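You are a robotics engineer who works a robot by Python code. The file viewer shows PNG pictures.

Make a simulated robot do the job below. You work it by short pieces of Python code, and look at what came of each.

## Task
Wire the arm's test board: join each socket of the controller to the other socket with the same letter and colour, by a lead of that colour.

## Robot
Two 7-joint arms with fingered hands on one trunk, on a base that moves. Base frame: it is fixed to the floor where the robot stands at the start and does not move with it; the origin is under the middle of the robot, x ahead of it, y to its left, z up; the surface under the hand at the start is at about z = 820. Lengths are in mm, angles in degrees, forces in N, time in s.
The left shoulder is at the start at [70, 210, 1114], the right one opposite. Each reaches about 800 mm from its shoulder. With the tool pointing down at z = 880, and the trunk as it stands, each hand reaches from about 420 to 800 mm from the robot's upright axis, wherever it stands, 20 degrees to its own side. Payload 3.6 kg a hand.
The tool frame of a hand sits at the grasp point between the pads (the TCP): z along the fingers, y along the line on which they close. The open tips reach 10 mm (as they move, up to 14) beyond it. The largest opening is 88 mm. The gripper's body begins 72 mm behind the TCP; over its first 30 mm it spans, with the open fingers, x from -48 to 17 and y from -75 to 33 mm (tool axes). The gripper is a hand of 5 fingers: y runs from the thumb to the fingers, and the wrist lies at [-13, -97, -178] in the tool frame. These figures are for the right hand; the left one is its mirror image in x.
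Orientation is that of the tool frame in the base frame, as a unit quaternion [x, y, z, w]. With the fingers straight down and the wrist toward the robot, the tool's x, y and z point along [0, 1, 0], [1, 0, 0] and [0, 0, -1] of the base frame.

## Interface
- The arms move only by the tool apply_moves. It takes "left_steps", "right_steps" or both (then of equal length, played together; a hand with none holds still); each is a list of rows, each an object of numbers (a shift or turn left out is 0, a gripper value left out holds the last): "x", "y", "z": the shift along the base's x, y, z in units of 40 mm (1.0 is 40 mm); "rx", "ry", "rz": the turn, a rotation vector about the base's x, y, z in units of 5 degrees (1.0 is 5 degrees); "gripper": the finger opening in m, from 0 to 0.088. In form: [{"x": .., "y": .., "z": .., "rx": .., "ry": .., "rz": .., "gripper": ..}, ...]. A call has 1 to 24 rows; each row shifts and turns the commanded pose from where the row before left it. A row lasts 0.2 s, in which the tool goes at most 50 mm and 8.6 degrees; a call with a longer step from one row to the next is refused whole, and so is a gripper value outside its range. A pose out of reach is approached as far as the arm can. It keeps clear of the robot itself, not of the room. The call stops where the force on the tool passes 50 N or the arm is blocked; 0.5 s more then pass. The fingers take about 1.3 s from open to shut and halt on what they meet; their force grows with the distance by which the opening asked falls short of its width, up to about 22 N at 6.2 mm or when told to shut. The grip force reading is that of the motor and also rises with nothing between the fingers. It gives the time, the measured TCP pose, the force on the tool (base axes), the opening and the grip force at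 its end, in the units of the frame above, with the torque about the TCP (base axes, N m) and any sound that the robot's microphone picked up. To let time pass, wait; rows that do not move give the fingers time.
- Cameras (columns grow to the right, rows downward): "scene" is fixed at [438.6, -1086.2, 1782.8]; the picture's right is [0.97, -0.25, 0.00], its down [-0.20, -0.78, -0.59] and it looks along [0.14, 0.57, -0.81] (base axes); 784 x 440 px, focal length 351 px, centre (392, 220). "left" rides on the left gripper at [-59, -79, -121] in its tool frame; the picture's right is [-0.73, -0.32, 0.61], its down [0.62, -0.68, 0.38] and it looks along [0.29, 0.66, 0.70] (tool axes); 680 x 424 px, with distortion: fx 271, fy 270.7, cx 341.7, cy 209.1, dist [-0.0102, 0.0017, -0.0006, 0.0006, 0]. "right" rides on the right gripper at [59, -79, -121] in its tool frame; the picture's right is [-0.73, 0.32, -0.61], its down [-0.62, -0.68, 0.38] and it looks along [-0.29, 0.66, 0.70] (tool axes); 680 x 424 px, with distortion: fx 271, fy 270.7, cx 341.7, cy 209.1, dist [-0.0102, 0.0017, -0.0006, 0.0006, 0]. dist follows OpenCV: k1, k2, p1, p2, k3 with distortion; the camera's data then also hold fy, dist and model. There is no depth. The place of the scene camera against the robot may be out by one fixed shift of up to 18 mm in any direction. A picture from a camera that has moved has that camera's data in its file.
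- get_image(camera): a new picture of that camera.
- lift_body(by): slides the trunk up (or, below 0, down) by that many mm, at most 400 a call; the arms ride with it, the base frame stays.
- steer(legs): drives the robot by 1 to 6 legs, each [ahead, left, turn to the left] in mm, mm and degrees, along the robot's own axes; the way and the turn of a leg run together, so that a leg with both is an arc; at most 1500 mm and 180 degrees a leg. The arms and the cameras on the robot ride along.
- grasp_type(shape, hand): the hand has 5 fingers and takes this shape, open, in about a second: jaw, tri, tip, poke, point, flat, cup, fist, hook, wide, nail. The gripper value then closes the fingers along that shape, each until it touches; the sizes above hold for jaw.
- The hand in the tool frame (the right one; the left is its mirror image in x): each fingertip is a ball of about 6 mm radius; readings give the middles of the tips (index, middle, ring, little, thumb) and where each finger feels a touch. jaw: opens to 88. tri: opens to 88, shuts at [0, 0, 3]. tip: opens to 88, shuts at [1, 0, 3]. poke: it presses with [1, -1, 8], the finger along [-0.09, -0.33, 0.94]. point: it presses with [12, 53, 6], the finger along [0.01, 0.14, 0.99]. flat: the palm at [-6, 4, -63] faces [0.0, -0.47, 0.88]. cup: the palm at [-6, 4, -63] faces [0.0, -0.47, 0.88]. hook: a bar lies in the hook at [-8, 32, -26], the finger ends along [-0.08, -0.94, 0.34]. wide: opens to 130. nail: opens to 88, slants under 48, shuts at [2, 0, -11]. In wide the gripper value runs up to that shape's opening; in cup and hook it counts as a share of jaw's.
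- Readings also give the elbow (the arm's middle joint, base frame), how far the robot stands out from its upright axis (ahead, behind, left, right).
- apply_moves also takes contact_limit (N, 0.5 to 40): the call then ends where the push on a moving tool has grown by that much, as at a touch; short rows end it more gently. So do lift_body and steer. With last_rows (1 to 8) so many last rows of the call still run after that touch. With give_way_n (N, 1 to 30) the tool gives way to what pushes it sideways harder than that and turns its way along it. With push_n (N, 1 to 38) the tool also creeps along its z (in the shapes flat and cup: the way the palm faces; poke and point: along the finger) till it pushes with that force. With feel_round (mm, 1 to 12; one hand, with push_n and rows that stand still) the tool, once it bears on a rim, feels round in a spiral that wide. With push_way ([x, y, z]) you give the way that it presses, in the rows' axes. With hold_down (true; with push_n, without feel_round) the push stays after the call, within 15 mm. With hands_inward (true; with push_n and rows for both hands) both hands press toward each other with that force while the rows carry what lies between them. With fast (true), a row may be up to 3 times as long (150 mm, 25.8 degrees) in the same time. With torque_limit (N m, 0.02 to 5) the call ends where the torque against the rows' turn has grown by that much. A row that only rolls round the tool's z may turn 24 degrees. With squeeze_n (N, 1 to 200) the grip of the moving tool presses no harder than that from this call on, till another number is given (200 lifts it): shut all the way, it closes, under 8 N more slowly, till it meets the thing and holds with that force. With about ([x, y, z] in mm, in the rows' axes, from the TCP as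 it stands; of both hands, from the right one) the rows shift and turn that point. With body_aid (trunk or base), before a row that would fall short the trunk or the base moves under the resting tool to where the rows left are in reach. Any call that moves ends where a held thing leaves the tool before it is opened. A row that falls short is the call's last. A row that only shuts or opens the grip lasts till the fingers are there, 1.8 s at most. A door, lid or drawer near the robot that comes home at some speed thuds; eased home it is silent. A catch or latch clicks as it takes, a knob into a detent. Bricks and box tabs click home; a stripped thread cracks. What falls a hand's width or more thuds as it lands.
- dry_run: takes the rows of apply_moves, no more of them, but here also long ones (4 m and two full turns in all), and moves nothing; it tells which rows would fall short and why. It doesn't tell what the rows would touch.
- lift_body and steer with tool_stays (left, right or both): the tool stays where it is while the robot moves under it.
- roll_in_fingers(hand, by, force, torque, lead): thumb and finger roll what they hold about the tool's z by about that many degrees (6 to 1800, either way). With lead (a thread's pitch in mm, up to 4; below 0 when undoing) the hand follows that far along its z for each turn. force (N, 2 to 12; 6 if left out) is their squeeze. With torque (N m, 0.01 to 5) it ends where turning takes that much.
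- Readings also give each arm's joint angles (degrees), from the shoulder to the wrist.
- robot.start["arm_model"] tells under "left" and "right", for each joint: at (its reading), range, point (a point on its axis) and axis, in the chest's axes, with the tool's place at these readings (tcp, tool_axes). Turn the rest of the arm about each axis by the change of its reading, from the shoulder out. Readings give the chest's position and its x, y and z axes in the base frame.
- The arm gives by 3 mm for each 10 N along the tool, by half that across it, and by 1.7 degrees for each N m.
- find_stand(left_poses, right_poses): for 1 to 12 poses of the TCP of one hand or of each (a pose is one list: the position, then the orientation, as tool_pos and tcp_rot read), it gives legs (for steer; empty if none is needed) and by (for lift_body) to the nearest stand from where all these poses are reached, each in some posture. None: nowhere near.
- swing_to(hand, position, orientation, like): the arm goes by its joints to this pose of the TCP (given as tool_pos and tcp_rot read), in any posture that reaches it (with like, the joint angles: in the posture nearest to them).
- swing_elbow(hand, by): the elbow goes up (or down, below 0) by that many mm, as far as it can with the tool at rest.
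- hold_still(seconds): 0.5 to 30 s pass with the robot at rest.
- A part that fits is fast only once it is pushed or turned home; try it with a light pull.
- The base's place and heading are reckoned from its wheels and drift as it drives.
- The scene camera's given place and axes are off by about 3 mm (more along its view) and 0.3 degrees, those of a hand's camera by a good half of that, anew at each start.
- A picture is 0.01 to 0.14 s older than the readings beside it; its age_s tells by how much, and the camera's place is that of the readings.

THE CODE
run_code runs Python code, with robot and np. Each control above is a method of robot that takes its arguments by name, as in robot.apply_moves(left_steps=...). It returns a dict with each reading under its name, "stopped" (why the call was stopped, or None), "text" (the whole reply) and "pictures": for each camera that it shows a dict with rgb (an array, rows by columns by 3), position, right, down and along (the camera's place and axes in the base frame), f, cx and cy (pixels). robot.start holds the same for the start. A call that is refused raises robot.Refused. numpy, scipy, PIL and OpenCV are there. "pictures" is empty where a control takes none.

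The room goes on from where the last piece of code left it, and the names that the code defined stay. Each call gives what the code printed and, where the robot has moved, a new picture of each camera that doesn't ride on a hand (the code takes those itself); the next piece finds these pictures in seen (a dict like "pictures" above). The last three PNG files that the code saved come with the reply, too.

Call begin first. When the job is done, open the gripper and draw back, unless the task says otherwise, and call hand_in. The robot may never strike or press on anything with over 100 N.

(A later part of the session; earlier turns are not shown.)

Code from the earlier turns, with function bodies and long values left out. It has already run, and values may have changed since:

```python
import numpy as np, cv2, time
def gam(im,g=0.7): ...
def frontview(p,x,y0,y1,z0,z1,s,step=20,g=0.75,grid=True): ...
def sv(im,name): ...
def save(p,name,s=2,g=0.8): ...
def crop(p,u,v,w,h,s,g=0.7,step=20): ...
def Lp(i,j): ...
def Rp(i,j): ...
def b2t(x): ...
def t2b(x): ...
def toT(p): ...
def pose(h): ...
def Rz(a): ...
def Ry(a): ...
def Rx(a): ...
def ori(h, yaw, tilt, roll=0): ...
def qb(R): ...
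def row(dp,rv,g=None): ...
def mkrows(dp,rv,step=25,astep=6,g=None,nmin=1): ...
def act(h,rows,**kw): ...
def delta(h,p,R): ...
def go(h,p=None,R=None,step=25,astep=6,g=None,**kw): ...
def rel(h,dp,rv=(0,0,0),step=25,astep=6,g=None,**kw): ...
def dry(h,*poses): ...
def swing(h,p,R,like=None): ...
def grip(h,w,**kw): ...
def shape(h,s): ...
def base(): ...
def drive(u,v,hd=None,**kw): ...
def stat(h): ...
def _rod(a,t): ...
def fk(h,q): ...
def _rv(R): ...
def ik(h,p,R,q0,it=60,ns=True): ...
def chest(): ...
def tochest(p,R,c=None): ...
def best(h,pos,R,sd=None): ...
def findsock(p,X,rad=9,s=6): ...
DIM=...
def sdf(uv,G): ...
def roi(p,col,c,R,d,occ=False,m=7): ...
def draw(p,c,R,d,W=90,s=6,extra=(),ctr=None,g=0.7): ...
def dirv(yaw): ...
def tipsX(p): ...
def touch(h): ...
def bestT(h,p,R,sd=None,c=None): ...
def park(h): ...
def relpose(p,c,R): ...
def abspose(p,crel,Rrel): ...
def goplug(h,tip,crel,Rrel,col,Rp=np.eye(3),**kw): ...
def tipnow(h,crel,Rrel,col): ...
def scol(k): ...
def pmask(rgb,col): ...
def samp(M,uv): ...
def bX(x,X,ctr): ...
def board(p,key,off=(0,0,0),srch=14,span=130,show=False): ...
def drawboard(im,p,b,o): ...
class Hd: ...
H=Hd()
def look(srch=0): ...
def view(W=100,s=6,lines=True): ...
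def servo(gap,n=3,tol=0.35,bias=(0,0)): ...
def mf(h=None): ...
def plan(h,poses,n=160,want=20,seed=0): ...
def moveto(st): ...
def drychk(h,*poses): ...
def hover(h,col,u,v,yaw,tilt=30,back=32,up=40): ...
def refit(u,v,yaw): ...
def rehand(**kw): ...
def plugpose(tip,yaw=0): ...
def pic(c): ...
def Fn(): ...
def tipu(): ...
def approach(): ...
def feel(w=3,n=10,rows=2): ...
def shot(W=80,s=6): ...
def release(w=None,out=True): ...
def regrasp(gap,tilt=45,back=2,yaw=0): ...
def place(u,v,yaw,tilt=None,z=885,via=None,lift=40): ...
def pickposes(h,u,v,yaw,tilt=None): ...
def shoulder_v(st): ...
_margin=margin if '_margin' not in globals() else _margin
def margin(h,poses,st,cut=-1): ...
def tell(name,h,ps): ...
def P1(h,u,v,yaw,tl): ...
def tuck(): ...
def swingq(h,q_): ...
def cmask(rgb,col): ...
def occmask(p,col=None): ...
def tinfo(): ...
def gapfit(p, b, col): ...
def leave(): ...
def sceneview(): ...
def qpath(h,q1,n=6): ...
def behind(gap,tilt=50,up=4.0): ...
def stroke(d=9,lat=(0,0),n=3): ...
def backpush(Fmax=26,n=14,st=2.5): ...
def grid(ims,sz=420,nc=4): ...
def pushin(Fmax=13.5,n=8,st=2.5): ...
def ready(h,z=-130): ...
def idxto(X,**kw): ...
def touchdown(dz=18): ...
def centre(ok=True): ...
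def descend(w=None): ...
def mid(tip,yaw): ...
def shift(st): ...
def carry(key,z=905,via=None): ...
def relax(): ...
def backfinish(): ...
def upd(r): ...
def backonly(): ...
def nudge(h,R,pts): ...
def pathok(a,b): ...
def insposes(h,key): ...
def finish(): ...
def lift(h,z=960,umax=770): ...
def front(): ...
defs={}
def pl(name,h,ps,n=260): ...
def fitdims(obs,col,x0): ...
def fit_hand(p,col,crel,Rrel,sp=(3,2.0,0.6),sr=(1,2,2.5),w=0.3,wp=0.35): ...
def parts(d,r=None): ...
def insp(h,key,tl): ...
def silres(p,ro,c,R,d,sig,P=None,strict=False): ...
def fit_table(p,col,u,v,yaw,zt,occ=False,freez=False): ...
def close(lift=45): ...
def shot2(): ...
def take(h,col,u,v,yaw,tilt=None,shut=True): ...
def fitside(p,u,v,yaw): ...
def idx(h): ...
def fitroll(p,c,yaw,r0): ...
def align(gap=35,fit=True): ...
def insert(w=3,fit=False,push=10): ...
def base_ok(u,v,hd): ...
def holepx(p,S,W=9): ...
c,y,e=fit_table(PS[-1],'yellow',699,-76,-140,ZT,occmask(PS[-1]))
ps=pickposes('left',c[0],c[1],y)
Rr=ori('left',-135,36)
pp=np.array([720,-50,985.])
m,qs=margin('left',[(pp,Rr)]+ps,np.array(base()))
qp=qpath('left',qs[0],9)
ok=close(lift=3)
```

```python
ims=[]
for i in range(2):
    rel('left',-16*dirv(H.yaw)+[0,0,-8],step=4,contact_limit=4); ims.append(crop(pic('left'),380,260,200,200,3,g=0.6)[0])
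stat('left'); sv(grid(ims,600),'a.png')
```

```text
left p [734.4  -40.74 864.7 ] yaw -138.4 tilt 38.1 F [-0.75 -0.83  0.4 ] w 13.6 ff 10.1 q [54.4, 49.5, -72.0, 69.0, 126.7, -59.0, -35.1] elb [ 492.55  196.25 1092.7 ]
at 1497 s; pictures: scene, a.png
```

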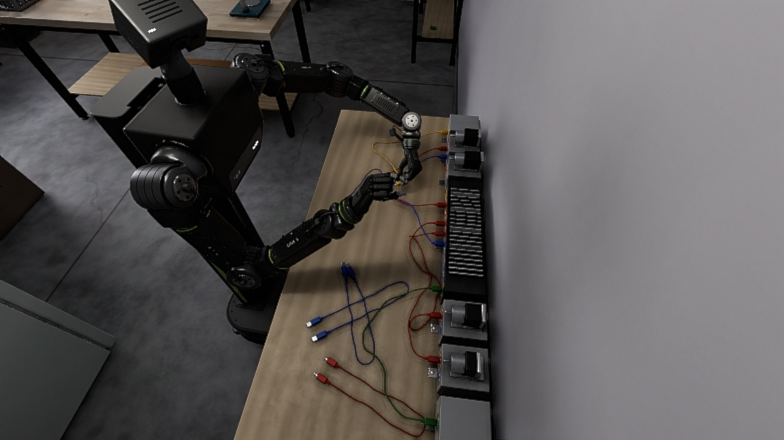

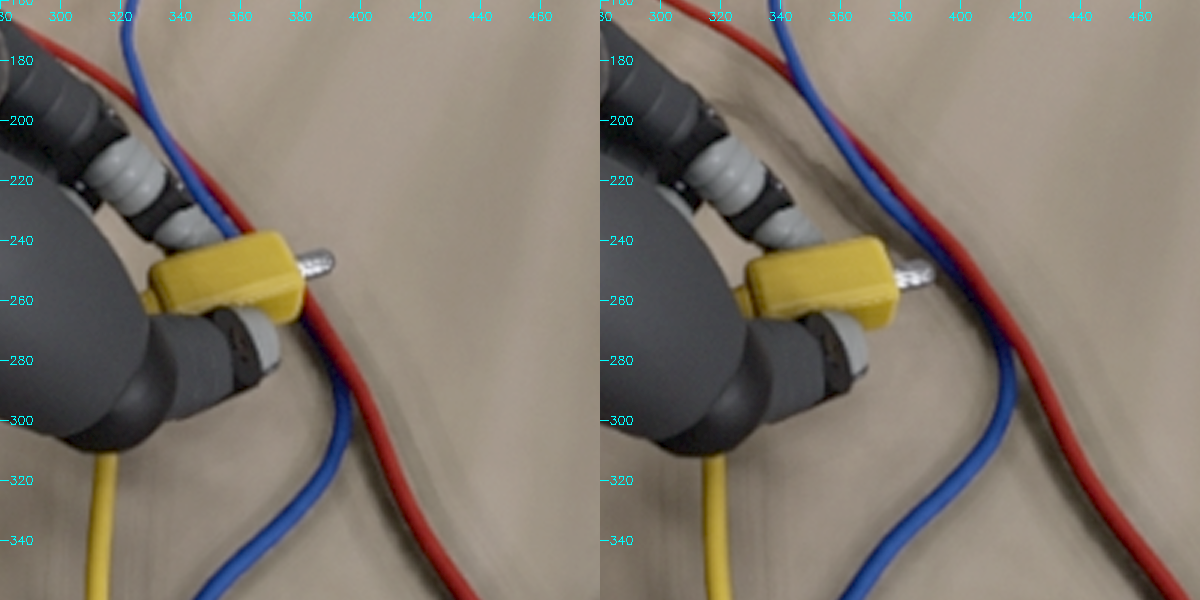

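```python
rel('left',(0,0,25),step=8); rehand(sp=(2,2,0.6),sr=(3,10,8)); ims=[H.im3]
ok=mid((745,-80,890),-90) and shift((205,-420,-5)) and mid((780,-75,890),-45) and shift((215,-590,-5))
rehand(sp=(2,2,0.6),sr=(3,10,8)); ims.append(H.im3); print(ok,H.off); sv(grid(ims,550),'a.png')
if ok: ok=carry('cP',z=888)
if ok: front()
sv(sceneview(),'c.png')
```

```text
in-hand change [ 0.1   0.14 -0.01  0.    2.88 -0.42] w 13.7
  base [ 201.  -251.8   -5.1]
left p [737.57 -52.39 893.5 ] yaw -90.0 tilt 42.5 F [-0.5  -0.09 -0.1 ] w 13.6 ff 9.9 q [67.0, 71.4, -99.0, 102.9, 76.6, -8.1, 54.3] elb [ 427.23  223.71 1160.1 ]
  base [ 212.  -586.6   -5.7]
left p [760.83 -63.79 892.2 ] yaw -44.8 tilt 42.2 F [-0.3  -0.87 -0.5 ] w 13.6 ff 9.9 q [33.7, 87.6, -69.9, 80.4, 24.6, -0.4, 126.4] elb [ 363.45  -85.48 1185.3 ]
  in-hand change [-0.08 -0.35 -0.02  0.06 -2.32  1.39] w 13.6
True [  4.81 -29.53  -1.42]
left p [ 828.55 -100.94  874.1 ] yaw -1.4 tilt 40.0 F [-0.29  0.74  0.  ] w 13.2 ff 10.2 q [29.6, 62.5, -44.8, 82.5, 12.5, -62.9, 141.5] elb [ 423.15 -137.8  1085.8 ]
  look: tip-socket [-35.21  -7.72   8.82] ang [ 0.09 -0.47  1.64] S [889.93 -90.07 861.36] n 157 rms 0.22
  in-hand change [-0.31 -0.08 -0.05  0.97  4.3   2.89] w 13.2
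  look: tip-socket [-35.58  -6.62   7.08] ang [1.13 3.79 4.51] S [889.9  -90.07 861.35] n 155 rms 0.23
at 1518 s; pictures: scene, a.png, b.png, c.png
```

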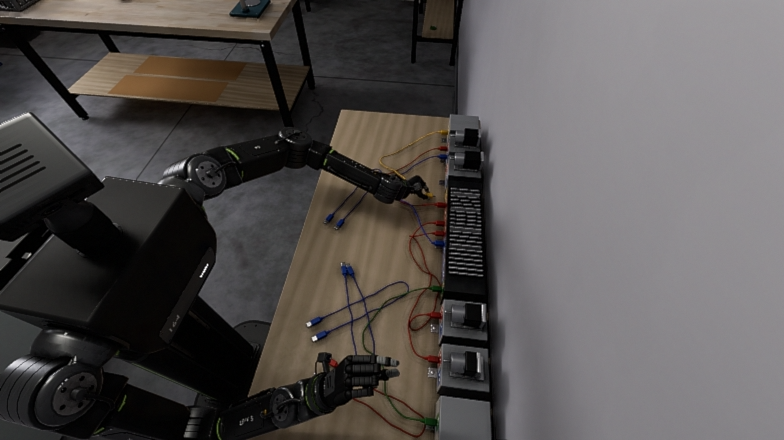

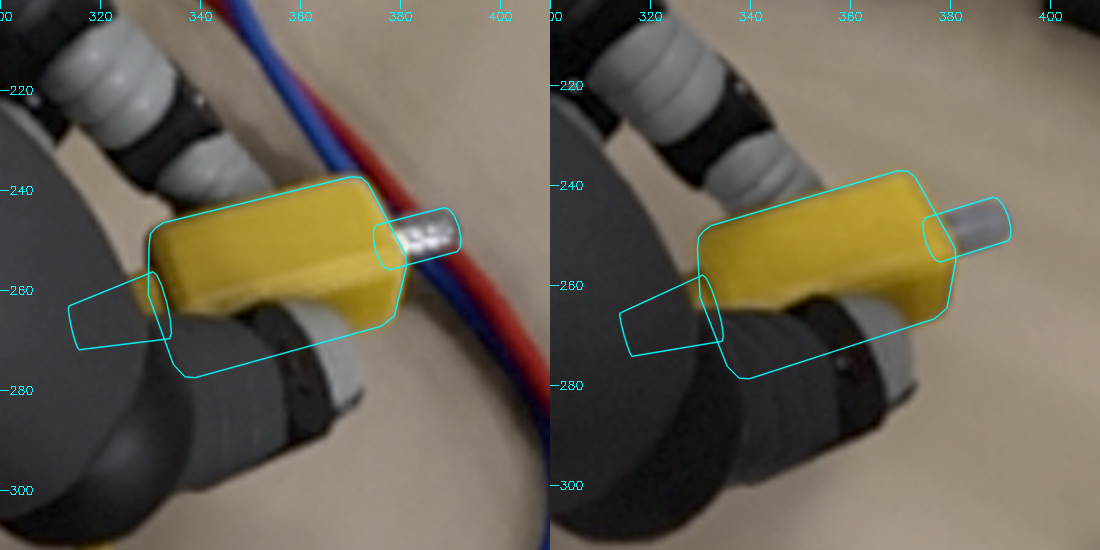

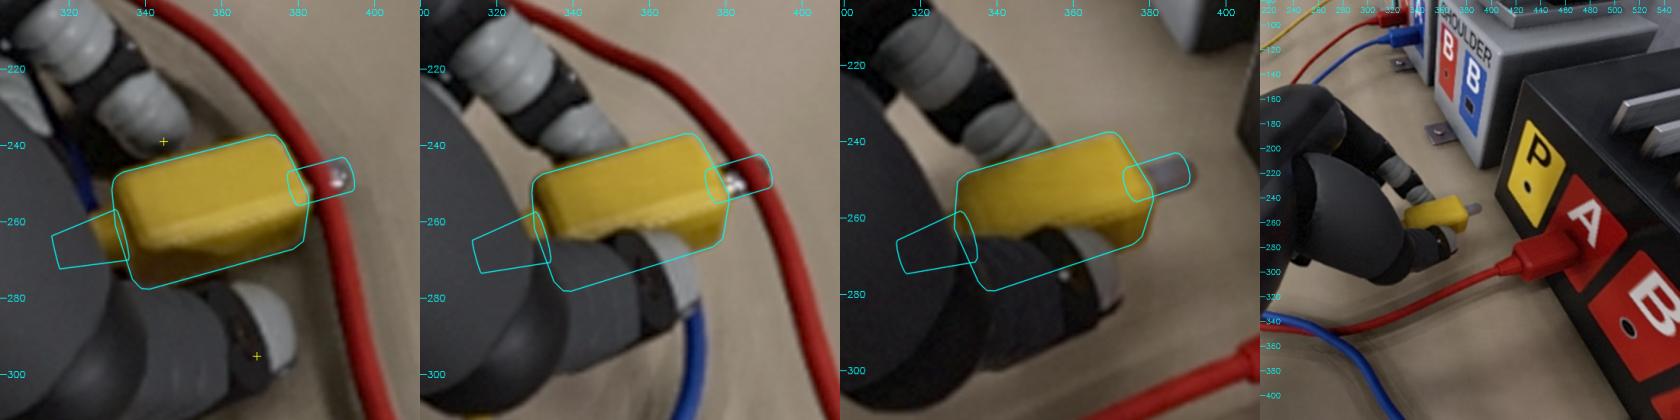

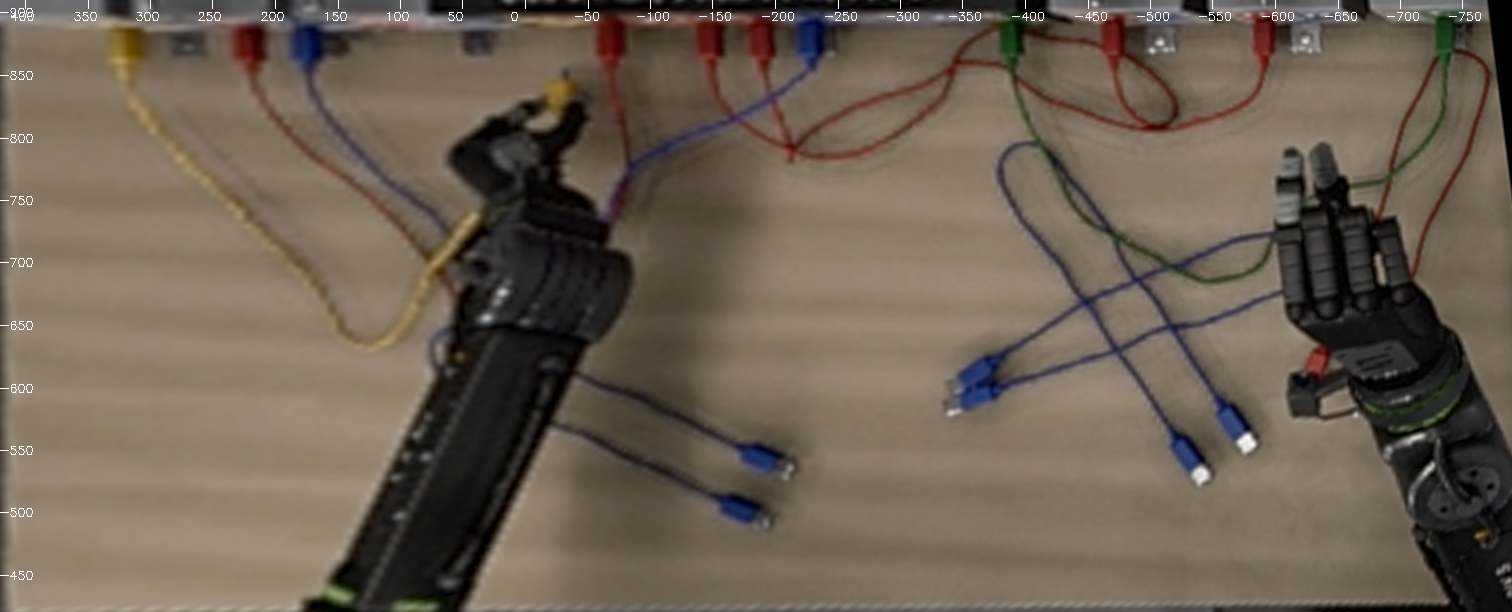

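```python
code='''
def rehand0():
    H.crel=H.crel.copy(); H.Rrel=H.Rrel0; return rehand(sp=(2,1.5,0.4),sr=(1,6,1.0))
def front():
    rehand0(); look(); sv(grid(H.pk+[H.im3,crop(H.p,300 if H.h=='right' else 383,250,340,340,2)[0]]),'b.png')
'''
exec(code); open('lib32.py','w').write(code)
rehand0(); look(); insert(w=3.5,push=9)
```

```text
in-hand change [-0.02  0.08 -0.03  0.07  0.27  0.11] w 13.2
  look: tip-socket [-35.51  -8.12   9.36] ang [ 0.02 -2.    0.59] S [889.89 -90.07 861.34] n 153 rms 0.23
  look: tip-socket [-30.72  -1.99  -0.37] ang [-0.25 -0.41  1.69] S [889.77 -90.32 861.68] n 154 rms 0.23
  approach: S [array([889.77, -90.32, 861.68]), array([891.05, -90.49, 861.92])] to go [13.11 -0.26 -0.11]
  touch True tip-S [ 1.79 -1.32  1.13] F [ 1.13 -0.12 -0.19] ff 20.2 None
  feel: 17.3s None went [array([ 2.41,  1.8 , -0.2 ])] tip-S [6.43 3.09 0.01] F [-6.83 -1.73  0.31] ff 21.9 None
at 1541 s; pictures: scene, a.png
```

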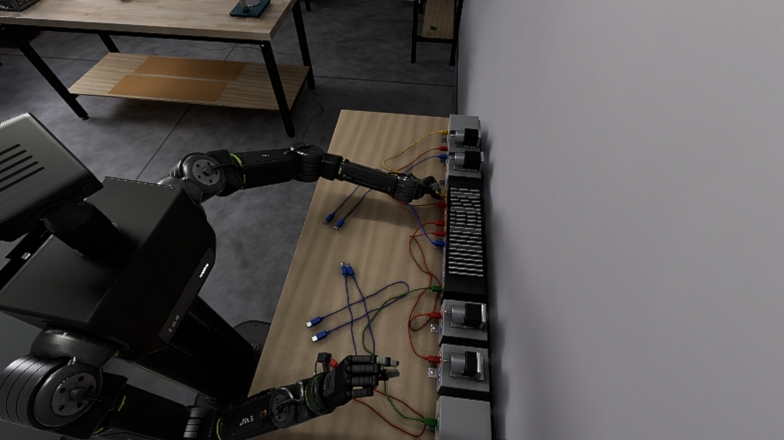

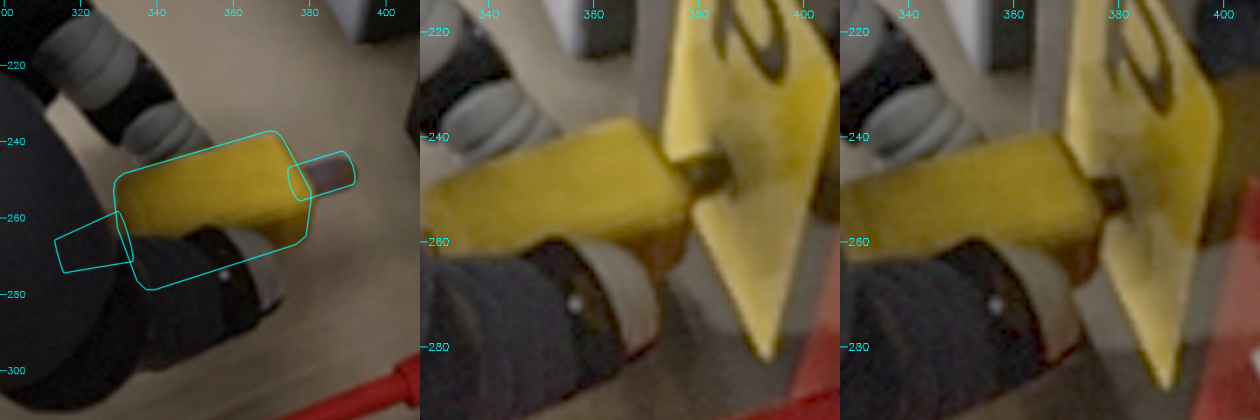

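```python
H.ims=[]; finish(); sv(grid(H.ims),'a.png')
```

```text
[ 6.7  2.1 -0.4] F [-5.7 -1.3  0.7] skew 0.6  
    [ 7.8  3.5 -0.7] F [-9.6 -0.9 -0.2] skew 0.6  
    [ 8.6  3.6 -0.3] F [-10.7   0.6   1. ] skew 1.4  
    [11.3  4.3 -0.6] F [-10.2  -0.3   0.4] skew 1.4  snap
    [11.7  4.1 -0.5] F [-13.3   0.5  -1.2] skew 2.2  
  eased F [-0.8  -0.12  0.41] tip-S [10.52  2.82 -1.41]
  RESULT cP snap snap gap 0.5
at 1554 s; pictures: scene, a.png
```

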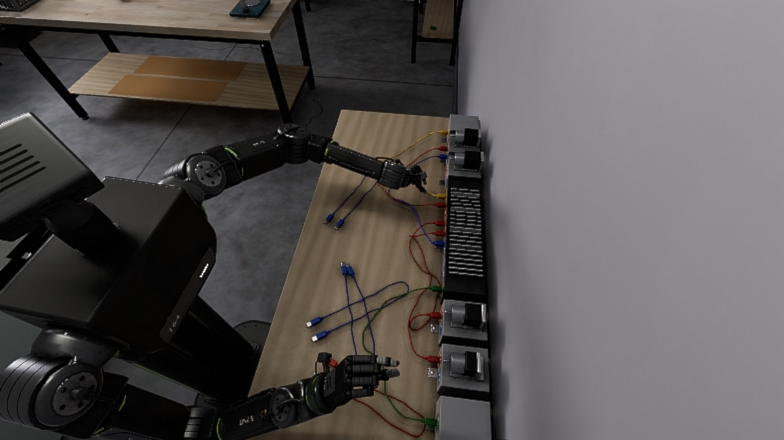

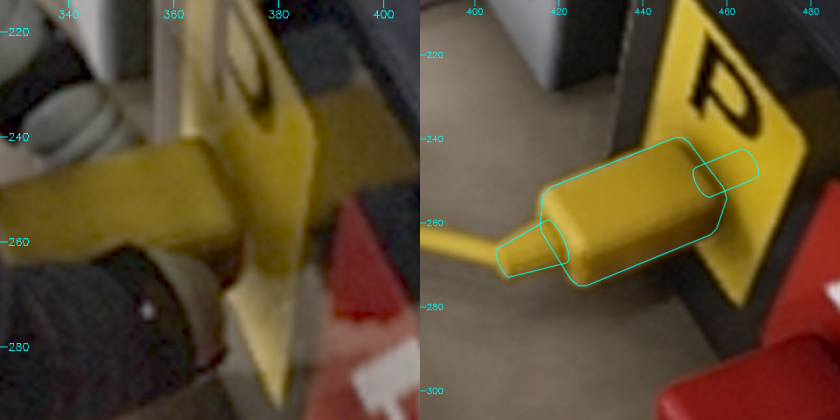

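```python
lift('left',960); o=H.off[:2].copy(); print(o)
sv(sceneview(),'c.png')
s1=pl('B2a','left',pickposes('left',542+o[0],-190+o[1],-112),300); print(np.round(margin('left',pickposes('left',542+o[0],-190+o[1],-112),s1)[1]))
s1=pl('B2a+mid','left',pickposes('left',542+o[0],-190+o[1],-112)+P1('left',640,-130,-70,38)+P1('left',720,-80,-40,38),300)
s2=pl('dbB','left',insposes('left','dbB')+P1('left',720,-80,-40,38),300)
s3=pl('all','left',pickposes('left',542+o[0],-190+o[1],-112)+insposes('left','dbB'),400)
```

```text
[ -8.23 -24.42]
B2a left [ 166. -549.    2.] m 15 True
[[ 38.  84. -73.  93. 149. -42. -47.]
 [ 22.  79. -60.  94. 145. -37. -48.]]
B2a+mid left [ 194. -536.    4.] m 15 True
dbB left [ 228. -567.   -3.] m 16 True
all left [ 220. -626.  -21.] m 10 True
at 1555 s; pictures: scene, c.png
```

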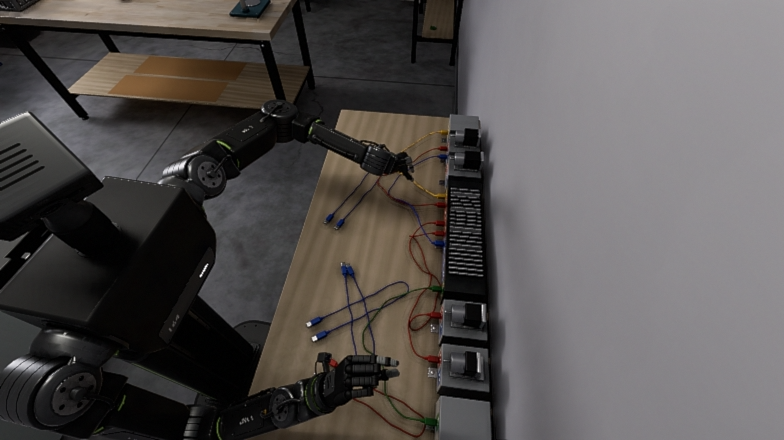

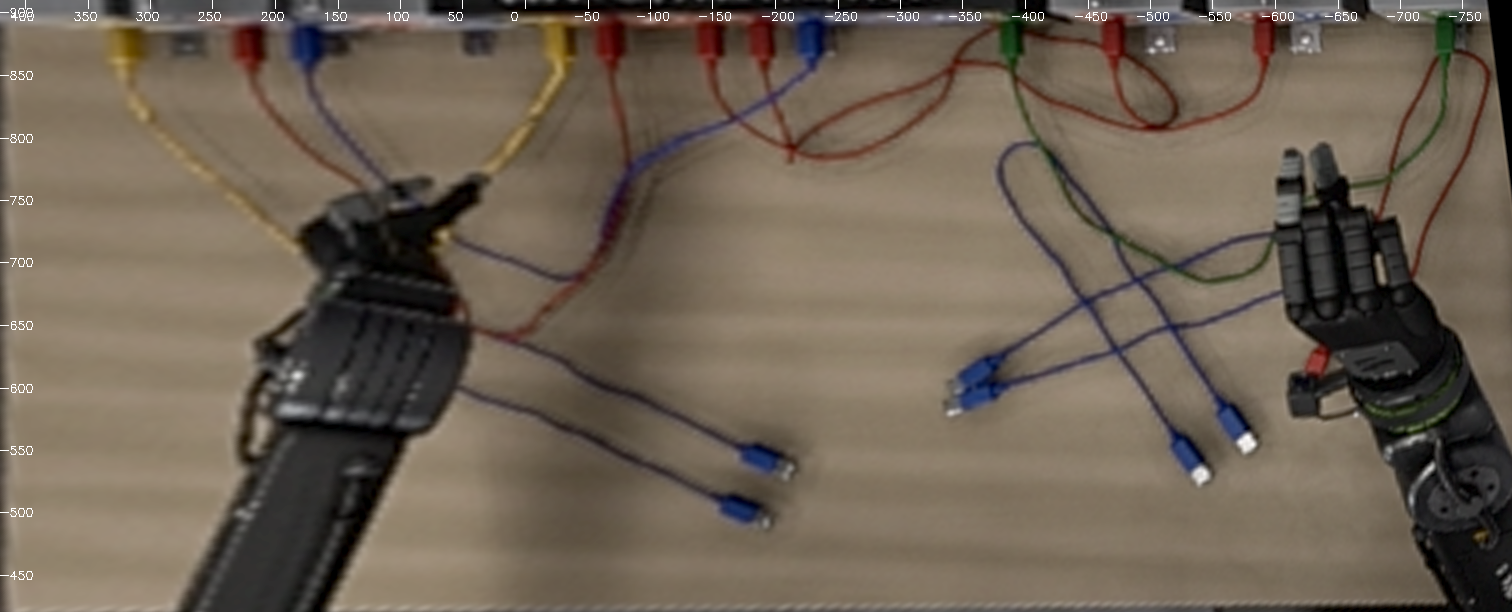

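```python
code='''
def prepose(h,u,v,yaw,tilt=None,z=985):
    ps=pickposes(h,u,v,yaw,tilt); pp=np.r_[ps[0][0][:2],z]; Rr=ps[0][1]
    m,qs=margin(h,[(pp,Rr)]+ps,np.array(base()))
    if qs is None: print('  no posture'); return False
    qp=qpath(h,qs[0],9); lo=qp[:,2].min(); um=qp[:,[0,3,6]].max(); vm=qp[:,[1,4,7]].min()
    print('  prepose m %.0f low %d umax %d vmin %d'%(m,lo,um,vm),np.round(qs[0]))
    if lo<915 or um>850 or vm<-930: return False
    swing(h,pp,Rr,qs[0]); stat(h); return True
'''
exec(code); open('lib33.py','w').write(code)
lift('left',1000,720); moveto((194,-536,4)); DIM['blue']['nocab']=False
u_,v_=542+o[0],-190+o[1]
if prepose('left',u_,v_,-112): print(take('left','blue',u_,v_,-112,shut=False))
```

```text
base [ 195.5 -542.8    4. ]
  prepose m 13 low 940 umax 608 vmin -182 [ 64.  96. -84. 109. 140. -48. -28.]
left p [ 544.48 -187.03  986.8 ] yaw -112.1 tilt 38.1 F [-0.13  0.6  -0.7 ] w 24.3 ff 0.0 q [54.6, 96.7, -75.6, 110.4, 141.9, -46.4, -29.9] elb [ 227.89  -18.31 1223.1 ]
  plug [ 546.   -207.38  828.4 ] yaw -115.2 e 0.06
left p [ 545.38 -183.56  870.3 ] yaw -112.2 tilt 37.9 F [0.3  0.33 0.7 ] w 26.7 ff 0.0 q [45.3, 86.1, -83.1, 98.8, 151.1, -38.5, -50.6] elb [ 265.38  -19.41 1179.8 ]
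False
at 1564 s; pictures: scene, a.png
```

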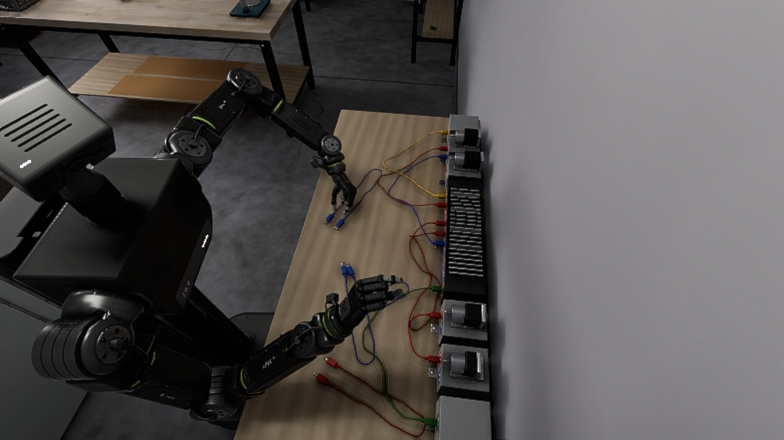

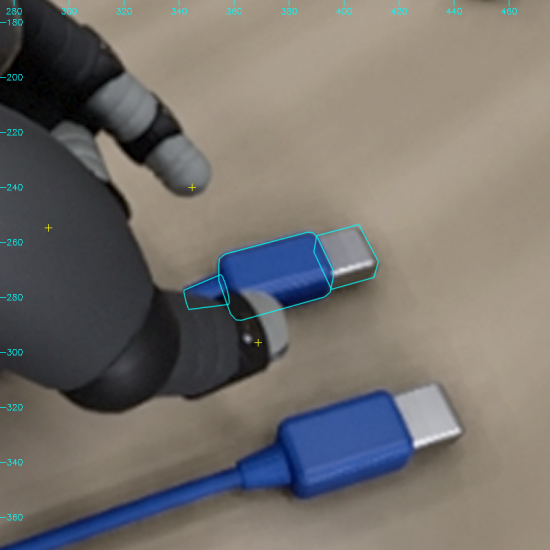

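```python
ok=take('left','blue',546,-207.4,-115.2); print(ok); stat('left')
print(drychk('left',plugpose((600,-190,890),-90),plugpose((680,-140,890),-50),plugpose((770,-70,895),-20)))
```

```text
plug [ 546.7  -208.98  828.4 ] yaw -115.0 e 0.09
left p [ 560.96 -178.1   868.1 ] yaw -115.4 tilt 38.1 F [-0.62 -0.35 -0.3 ] w 26.7 ff 0.0 q [46.9, 82.3, -81.8, 93.0, 148.5, -44.4, -49.6] elb [ 280.3   -20.76 1170.5 ]
  down: touch True tips z 826.8 828.1 plug-pinch [ 1.7   2.33 -0.34] dyaw -1.3 e 0.07
  shut: w 8.7 ff 0.2 21.2 [[0.0, 5.7, 3.1], None, None, None, [3.0, -14.0, 6.5]]
  in-hand change [ 0.08 -0.37 -0.04  0.05  0.97 -0.48] w 11.2
  crel [-1.22  2.43  5.42] ff 9.9
True
left p [ 545.36 -204.62  874.6 ] yaw -114.8 tilt 37.8 F [-0.91 -0.14  0.1 ] w 11.2 ff 9.9 q [44.4, 85.1, -80.5, 101.4, 145.7, -38.5, -45.9] elb [ 271.7   -21.01 1174.4 ]
True
at 1574 s; pictures: scene, a.png
```

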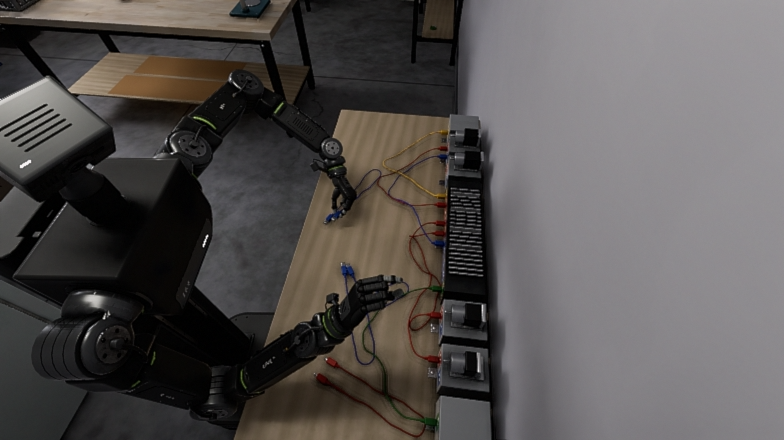

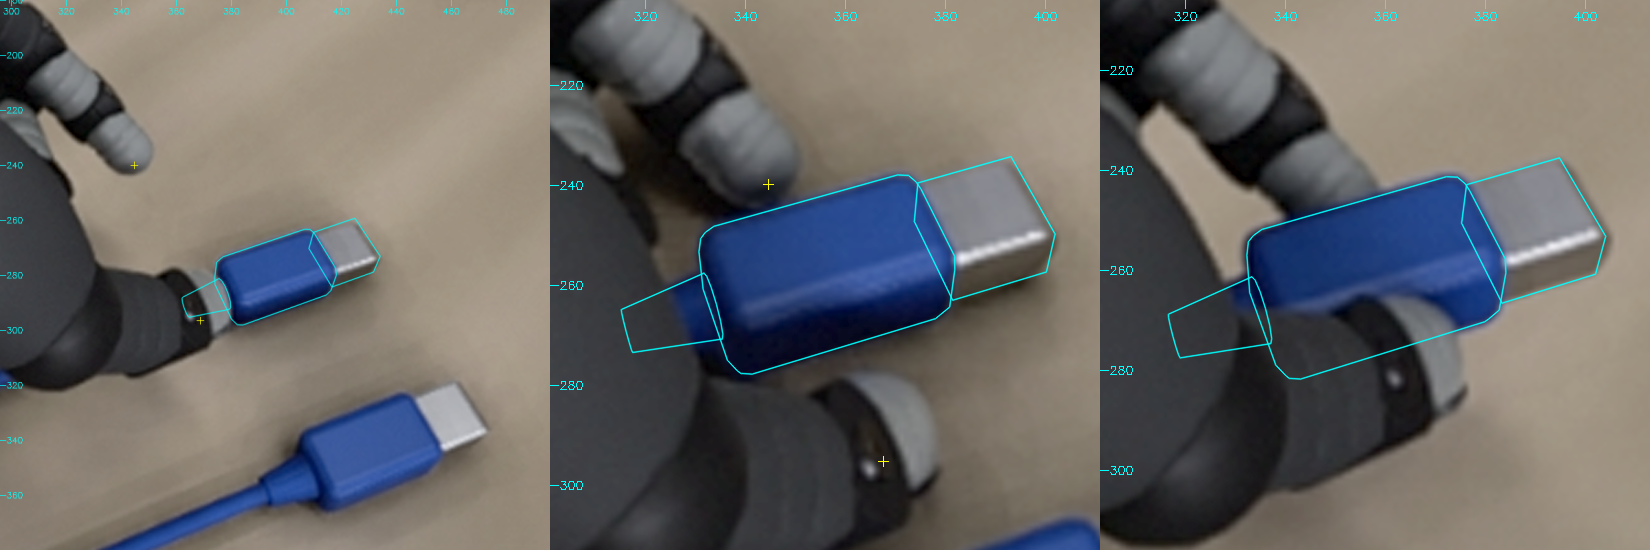

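```python
p0,R0=pose('left'); go('left',[p0[0],p0[1],895],R0,step=10)
ok=mid((610,-230,895),-90) and mid((710,-200,900),-55) and mid((790,-130,905),-25); stat('left')
print(margin('left',insposes('left','dbB'),np.array(base()))[0])
if ok: ok=shift((226,-560,-3))
if ok: ok=carry('dbB',z=900)
if ok: front()
sv(sceneview(),'c.png')
```

```text
left p [ 762.88 -118.08  908.3 ] yaw -24.3 tilt 39.0 F [ 0.18 -0.47  0.7 ] w 10.6 ff 9.6 q [47.5, 65.8, -67.7, 99.0, 18.6, -53.1, 131.6] elb [ 350.05  -49.92 1120.8 ]
-1
  base [ 226.3 -560.4   -3. ]
left p [ 762.28 -116.82  908.6 ] yaw -24.1 tilt 39.1 F [-0.22  0.02 -0.8 ] w 9.8 ff 9.9 q [37.8, 83.1, -66.6, 107.9, 14.8, -48.6, 144.7] elb [ 366.46  -50.68 1171.8 ]
left p [811.35 -15.1  876.2 ] yaw 0.7 tilt 39.1 F [ 0.66 -0.6  -0.4 ] w 10.6 ff 9.7 q [40.7, 68.7, -62.1, 80.5, 19.4, -56.3, 145.3] elb [ 417.46  -79.14 1120.8 ]
  look: tip-socket [-51.91  -1.75  10.93] ang [-0.13 -0.6   1.71] S [892.94 -11.92 860.47] n 119 rms 0.17
  in-hand change [-0.93 -0.01 -0.02 -0.04 -0.32  0.11] w 10.6
  look: tip-socket [-52.83  -1.49  11.48] ang [-0.25 -1.91  2.27] S [892.92 -11.92 860.46] n 119 rms 0.18
at 1597 s; pictures: scene, b.png, c.png
```

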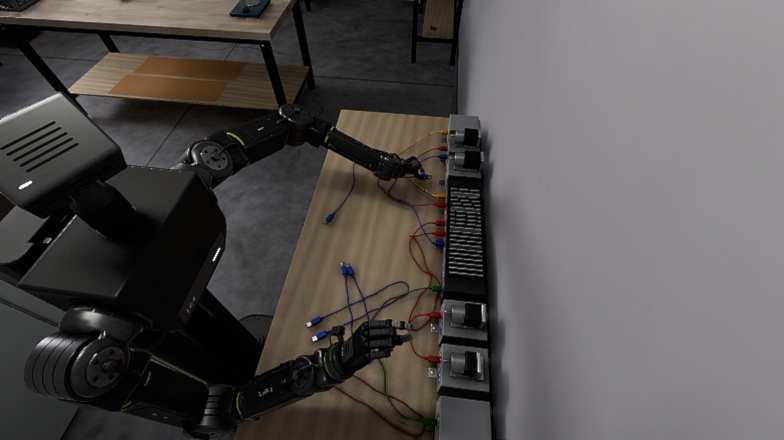

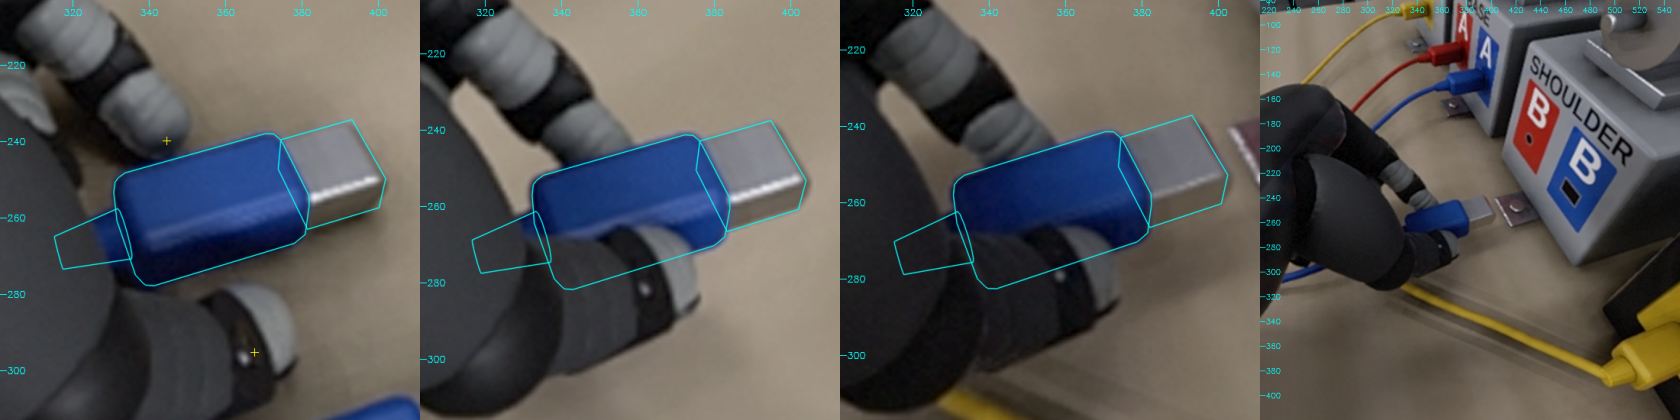

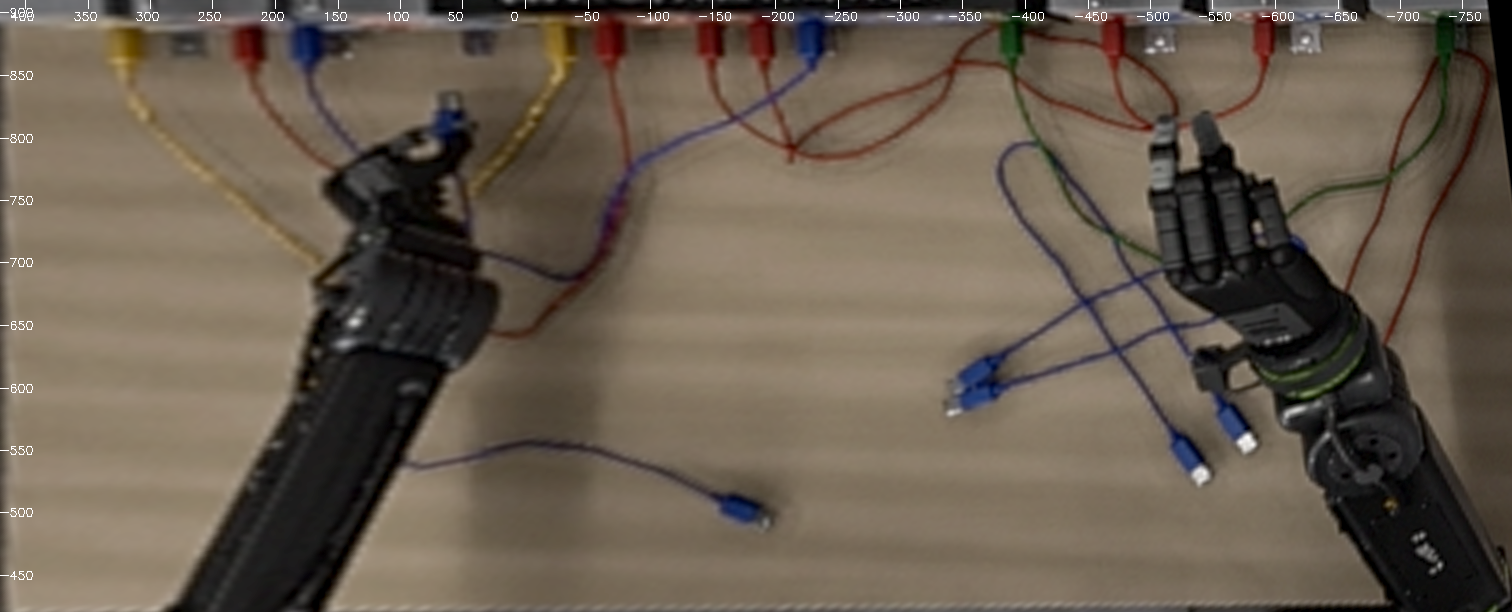

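```python
insert(w=3,push=9)
```

```text
look: tip-socket [-29.92  -0.5   -1.45] ang [ 0.04 -0.63  1.62] S [893.69 -12.95 861.43] n 106 rms 0.14
  approach: S [array([893.69, -12.95, 861.43]), array([892.68, -12.01, 861.17])] to go [12.69 -0.08 -0.49]
  touch True tip-S [-0.57 -1.27 -1.44] F [ 0.28  0.38 -0.48] ff 13.6 None
  feel: 9.9s stopped in row 2 (left hand): it sank and bears again, or is held from two sides; the commanded pose is now the measured one went [array([9.86, 2.25, 1.6 ])] tip-S [9.82 3.04 0.82] F [-6.21 -0.88 -0.58] ff 21.8 None
    [9.3 2.7 1.4] F [-7.  -0.3 -0.8] skew 2.6  
    [10.5  3.8  1.1] F [-9.6 -2.  -1.1] skew 2.4  
    [12.5  5.2  0.7] F [-15.   -1.8  -2. ] skew 3.2  
  eased F [-0.38  1.52 -1.38] tip-S [10.27  2.5  -0.28]
  released: gap 4.0
  tips [-1.5  8.5  4.2] [ 0.5 -8.4  4. ] 0.1 tilt 50
  behind: off by [ 0.54 -0.34  0.24] n 94
    [8.2 3.7 1.1] F [-1.2 -0.3  0. ] skew 1.5  
    [7.3 2.9 0.6] F [-3.1  1.9 -0.8] skew 1.9  
    [8.8 2.  1.9] F [-8.3  0.9 -0.1] skew 1.7  
    [10.7  3.9  2.8] F [-9.7  1.8 -0.6] skew 2.1  
    [13.4  3.   2.5] F [-11.4   2.3   0.4] skew 3.1  snap
    [13.5  3.6  3.1] F [-14.2   0.3  -0.1] skew 2.4  
  gap 0.75
  RESULT dbB snap snap gap 0.75
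at 1650 s; pictures: scene, a.png
```

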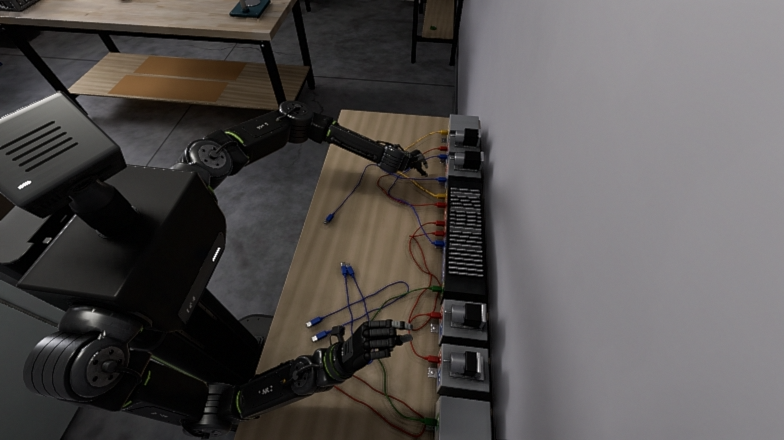

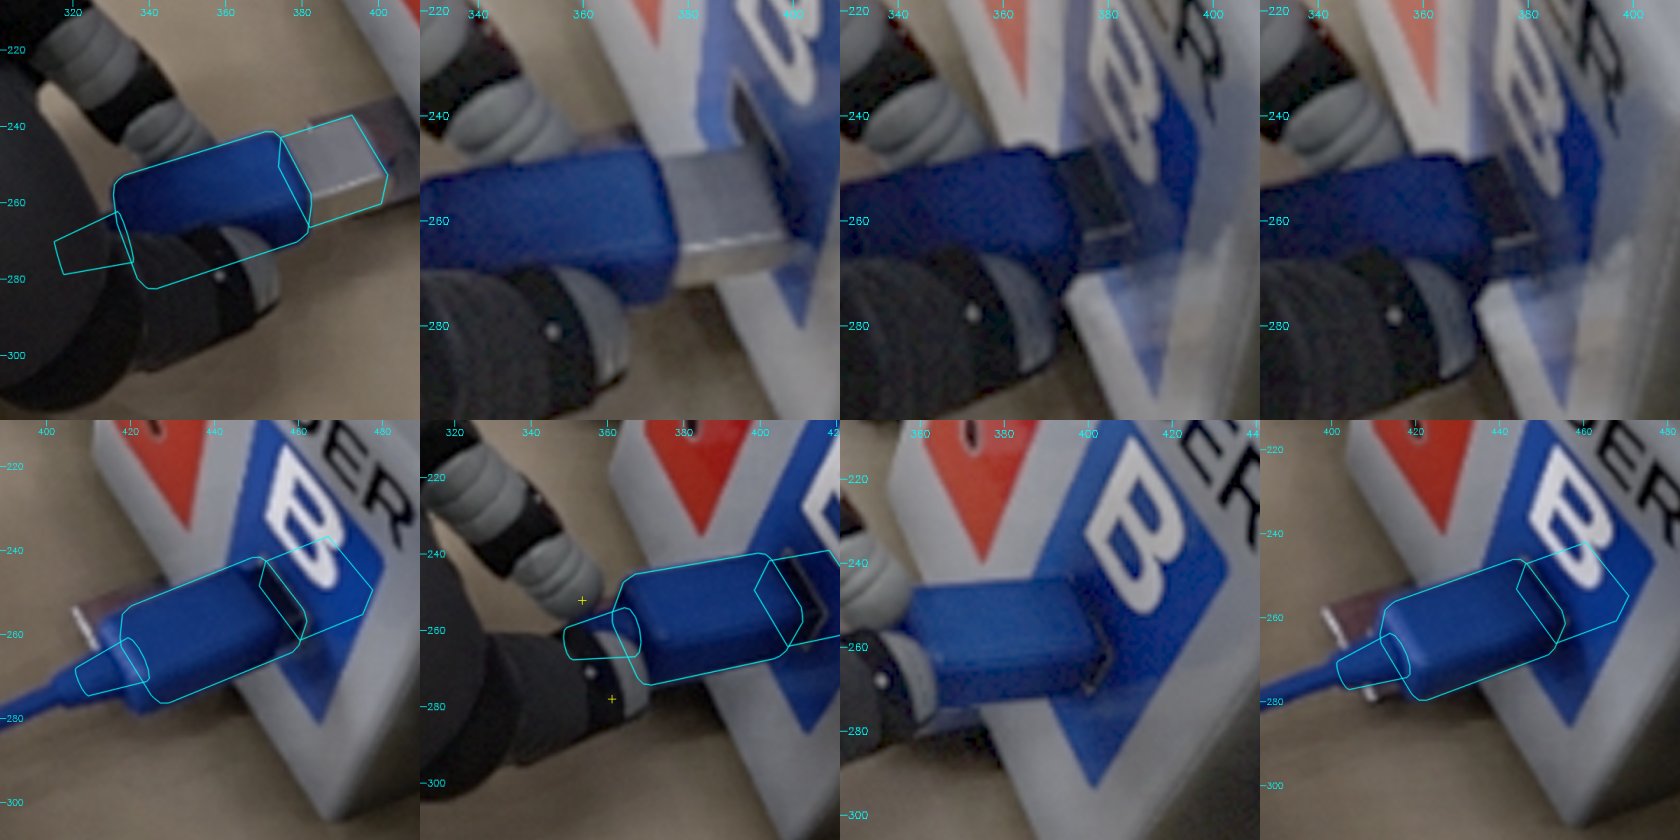

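```python
lift('left',1000,720); o=H.off[:2].copy(); print(o, defs['shoulder_v'][1])
sv(sceneview(),'c.png')
def margin(h,poses,st,cut=-1):
    if shoulder_v(st)-H.off[1]<(-630 if h=='right' else -910): return -1,None
    if h=='left' and st[1]-H.off[1]+(Rz(st[2])@np.array([480,-150,0]))[1]<-940: return -1,None
    return _margin(h,poses,st,cut)
s1=pl('B2b+mid','left',pickposes('left',503,-190,-112)+P1('left',640,-230,-70,38),300)
s2=pl('cbB','left',insposes('left','cbB'),600)
print(np.round(margin('left',insposes('left','cbB'),s2)[1]), shoulder_v(s2))
```

```text
[ -5.38 -24.64] def shoulder_v(st): return st[1]+(Rz(st[2])@np.array([68,-210,0]))[1]

B2b+mid left [ 124. -526.    2.] m 15 True
cbB left [ 125. -708.  -13.] m 9 True
[[ 52.  57. -67.  73.  21. -72. 146.]
 [ 58.  42. -68.  44.  21. -60. 137.]] -928.0268141196932
at 1652 s; pictures: scene, c.png
```

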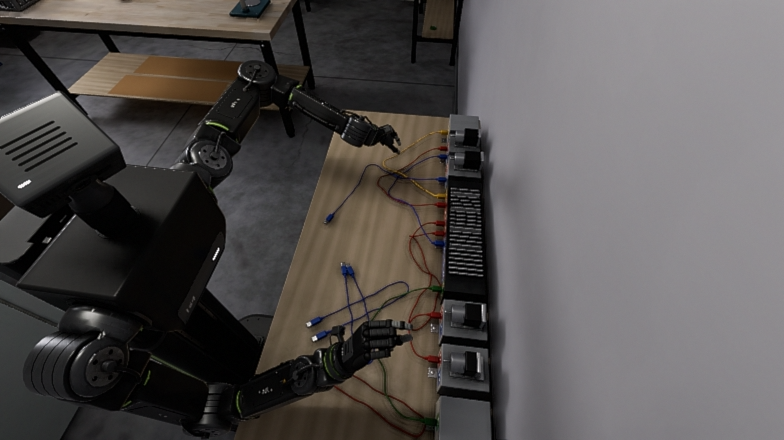

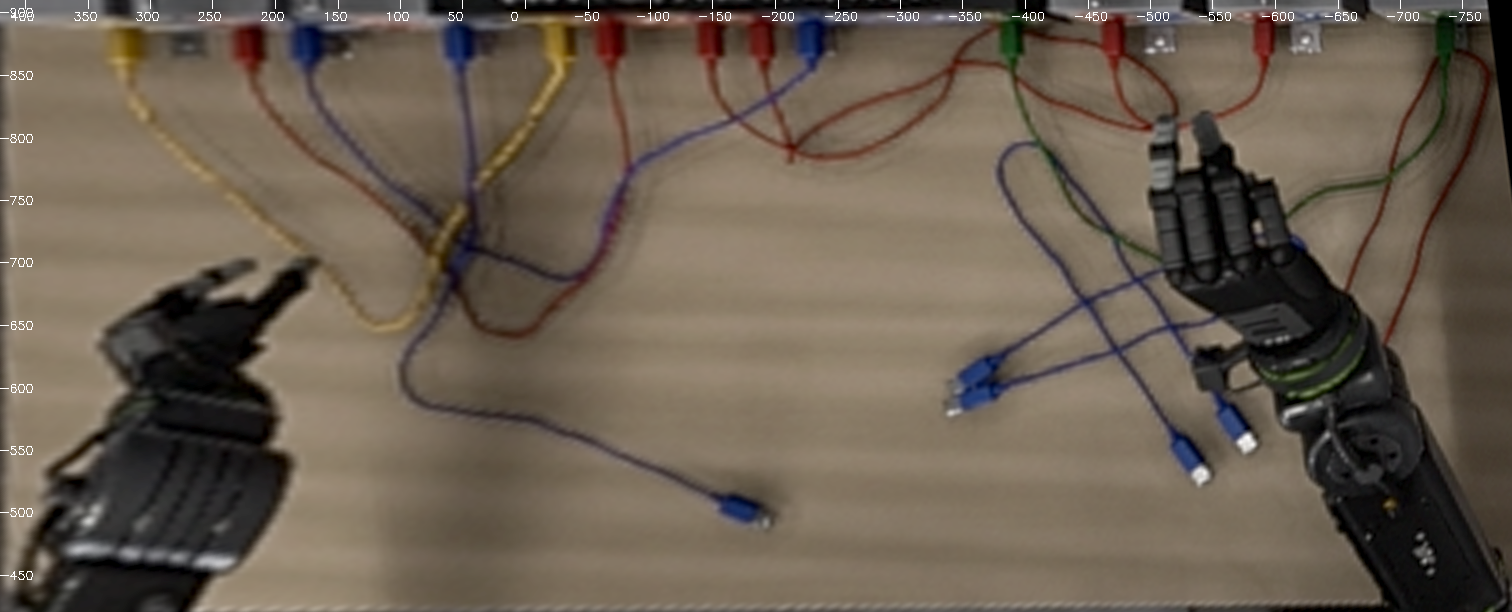

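```python
moveto((124,-526,2))
ok=prepose('left',503,-190,-114) and take('left','blue',503,-190,-114); print(ok)
```

```text
base [ 124.4 -524.3    2.1]
  prepose m 16 low 934 umax 569 vmin -161 [ 62.  91. -79. 101. 141. -52. -29.]
left p [ 515.   -161.95  986.1 ] yaw -113.7 tilt 38.2 F [ 0.45 -0.04  0.7 ] w 26.3 ff 0.0 q [42.6, 91.7, -61.2, 101.7, 141.7, -51.2, -30.0] elb [ 197.04   -1.51 1211.7 ]
  plug [ 507.39 -188.81  828.4 ] yaw -114.9 e 0.05
left p [ 515.85 -160.55  869.9 ] yaw -114.4 tilt 37.8 F [ 0.05 -0.41 -0.1 ] w 27.3 ff 0.0 q [34.0, 80.8, -65.8, 89.7, 145.1, -45.7, -46.0] elb [ 227.69  -10.66 1154.  ]
  down: touch True tips z 826.8 826.9 plug-pinch [0.09 1.56 0.04] dyaw -2.4 e 0.07
  shut: w 12.4 ff 9.8 14.4 [[-0.7, 7.7, 3.5], None, None, None, [-1.2, -8.5, 1.2]]
  in-hand change [-0.4   0.33 -0.02  0.06  1.32 -0.38] w 12.7
  crel [0.19 3.13 3.84] ff 9.7
True
at 1670 s; pictures: scene, a.png
```

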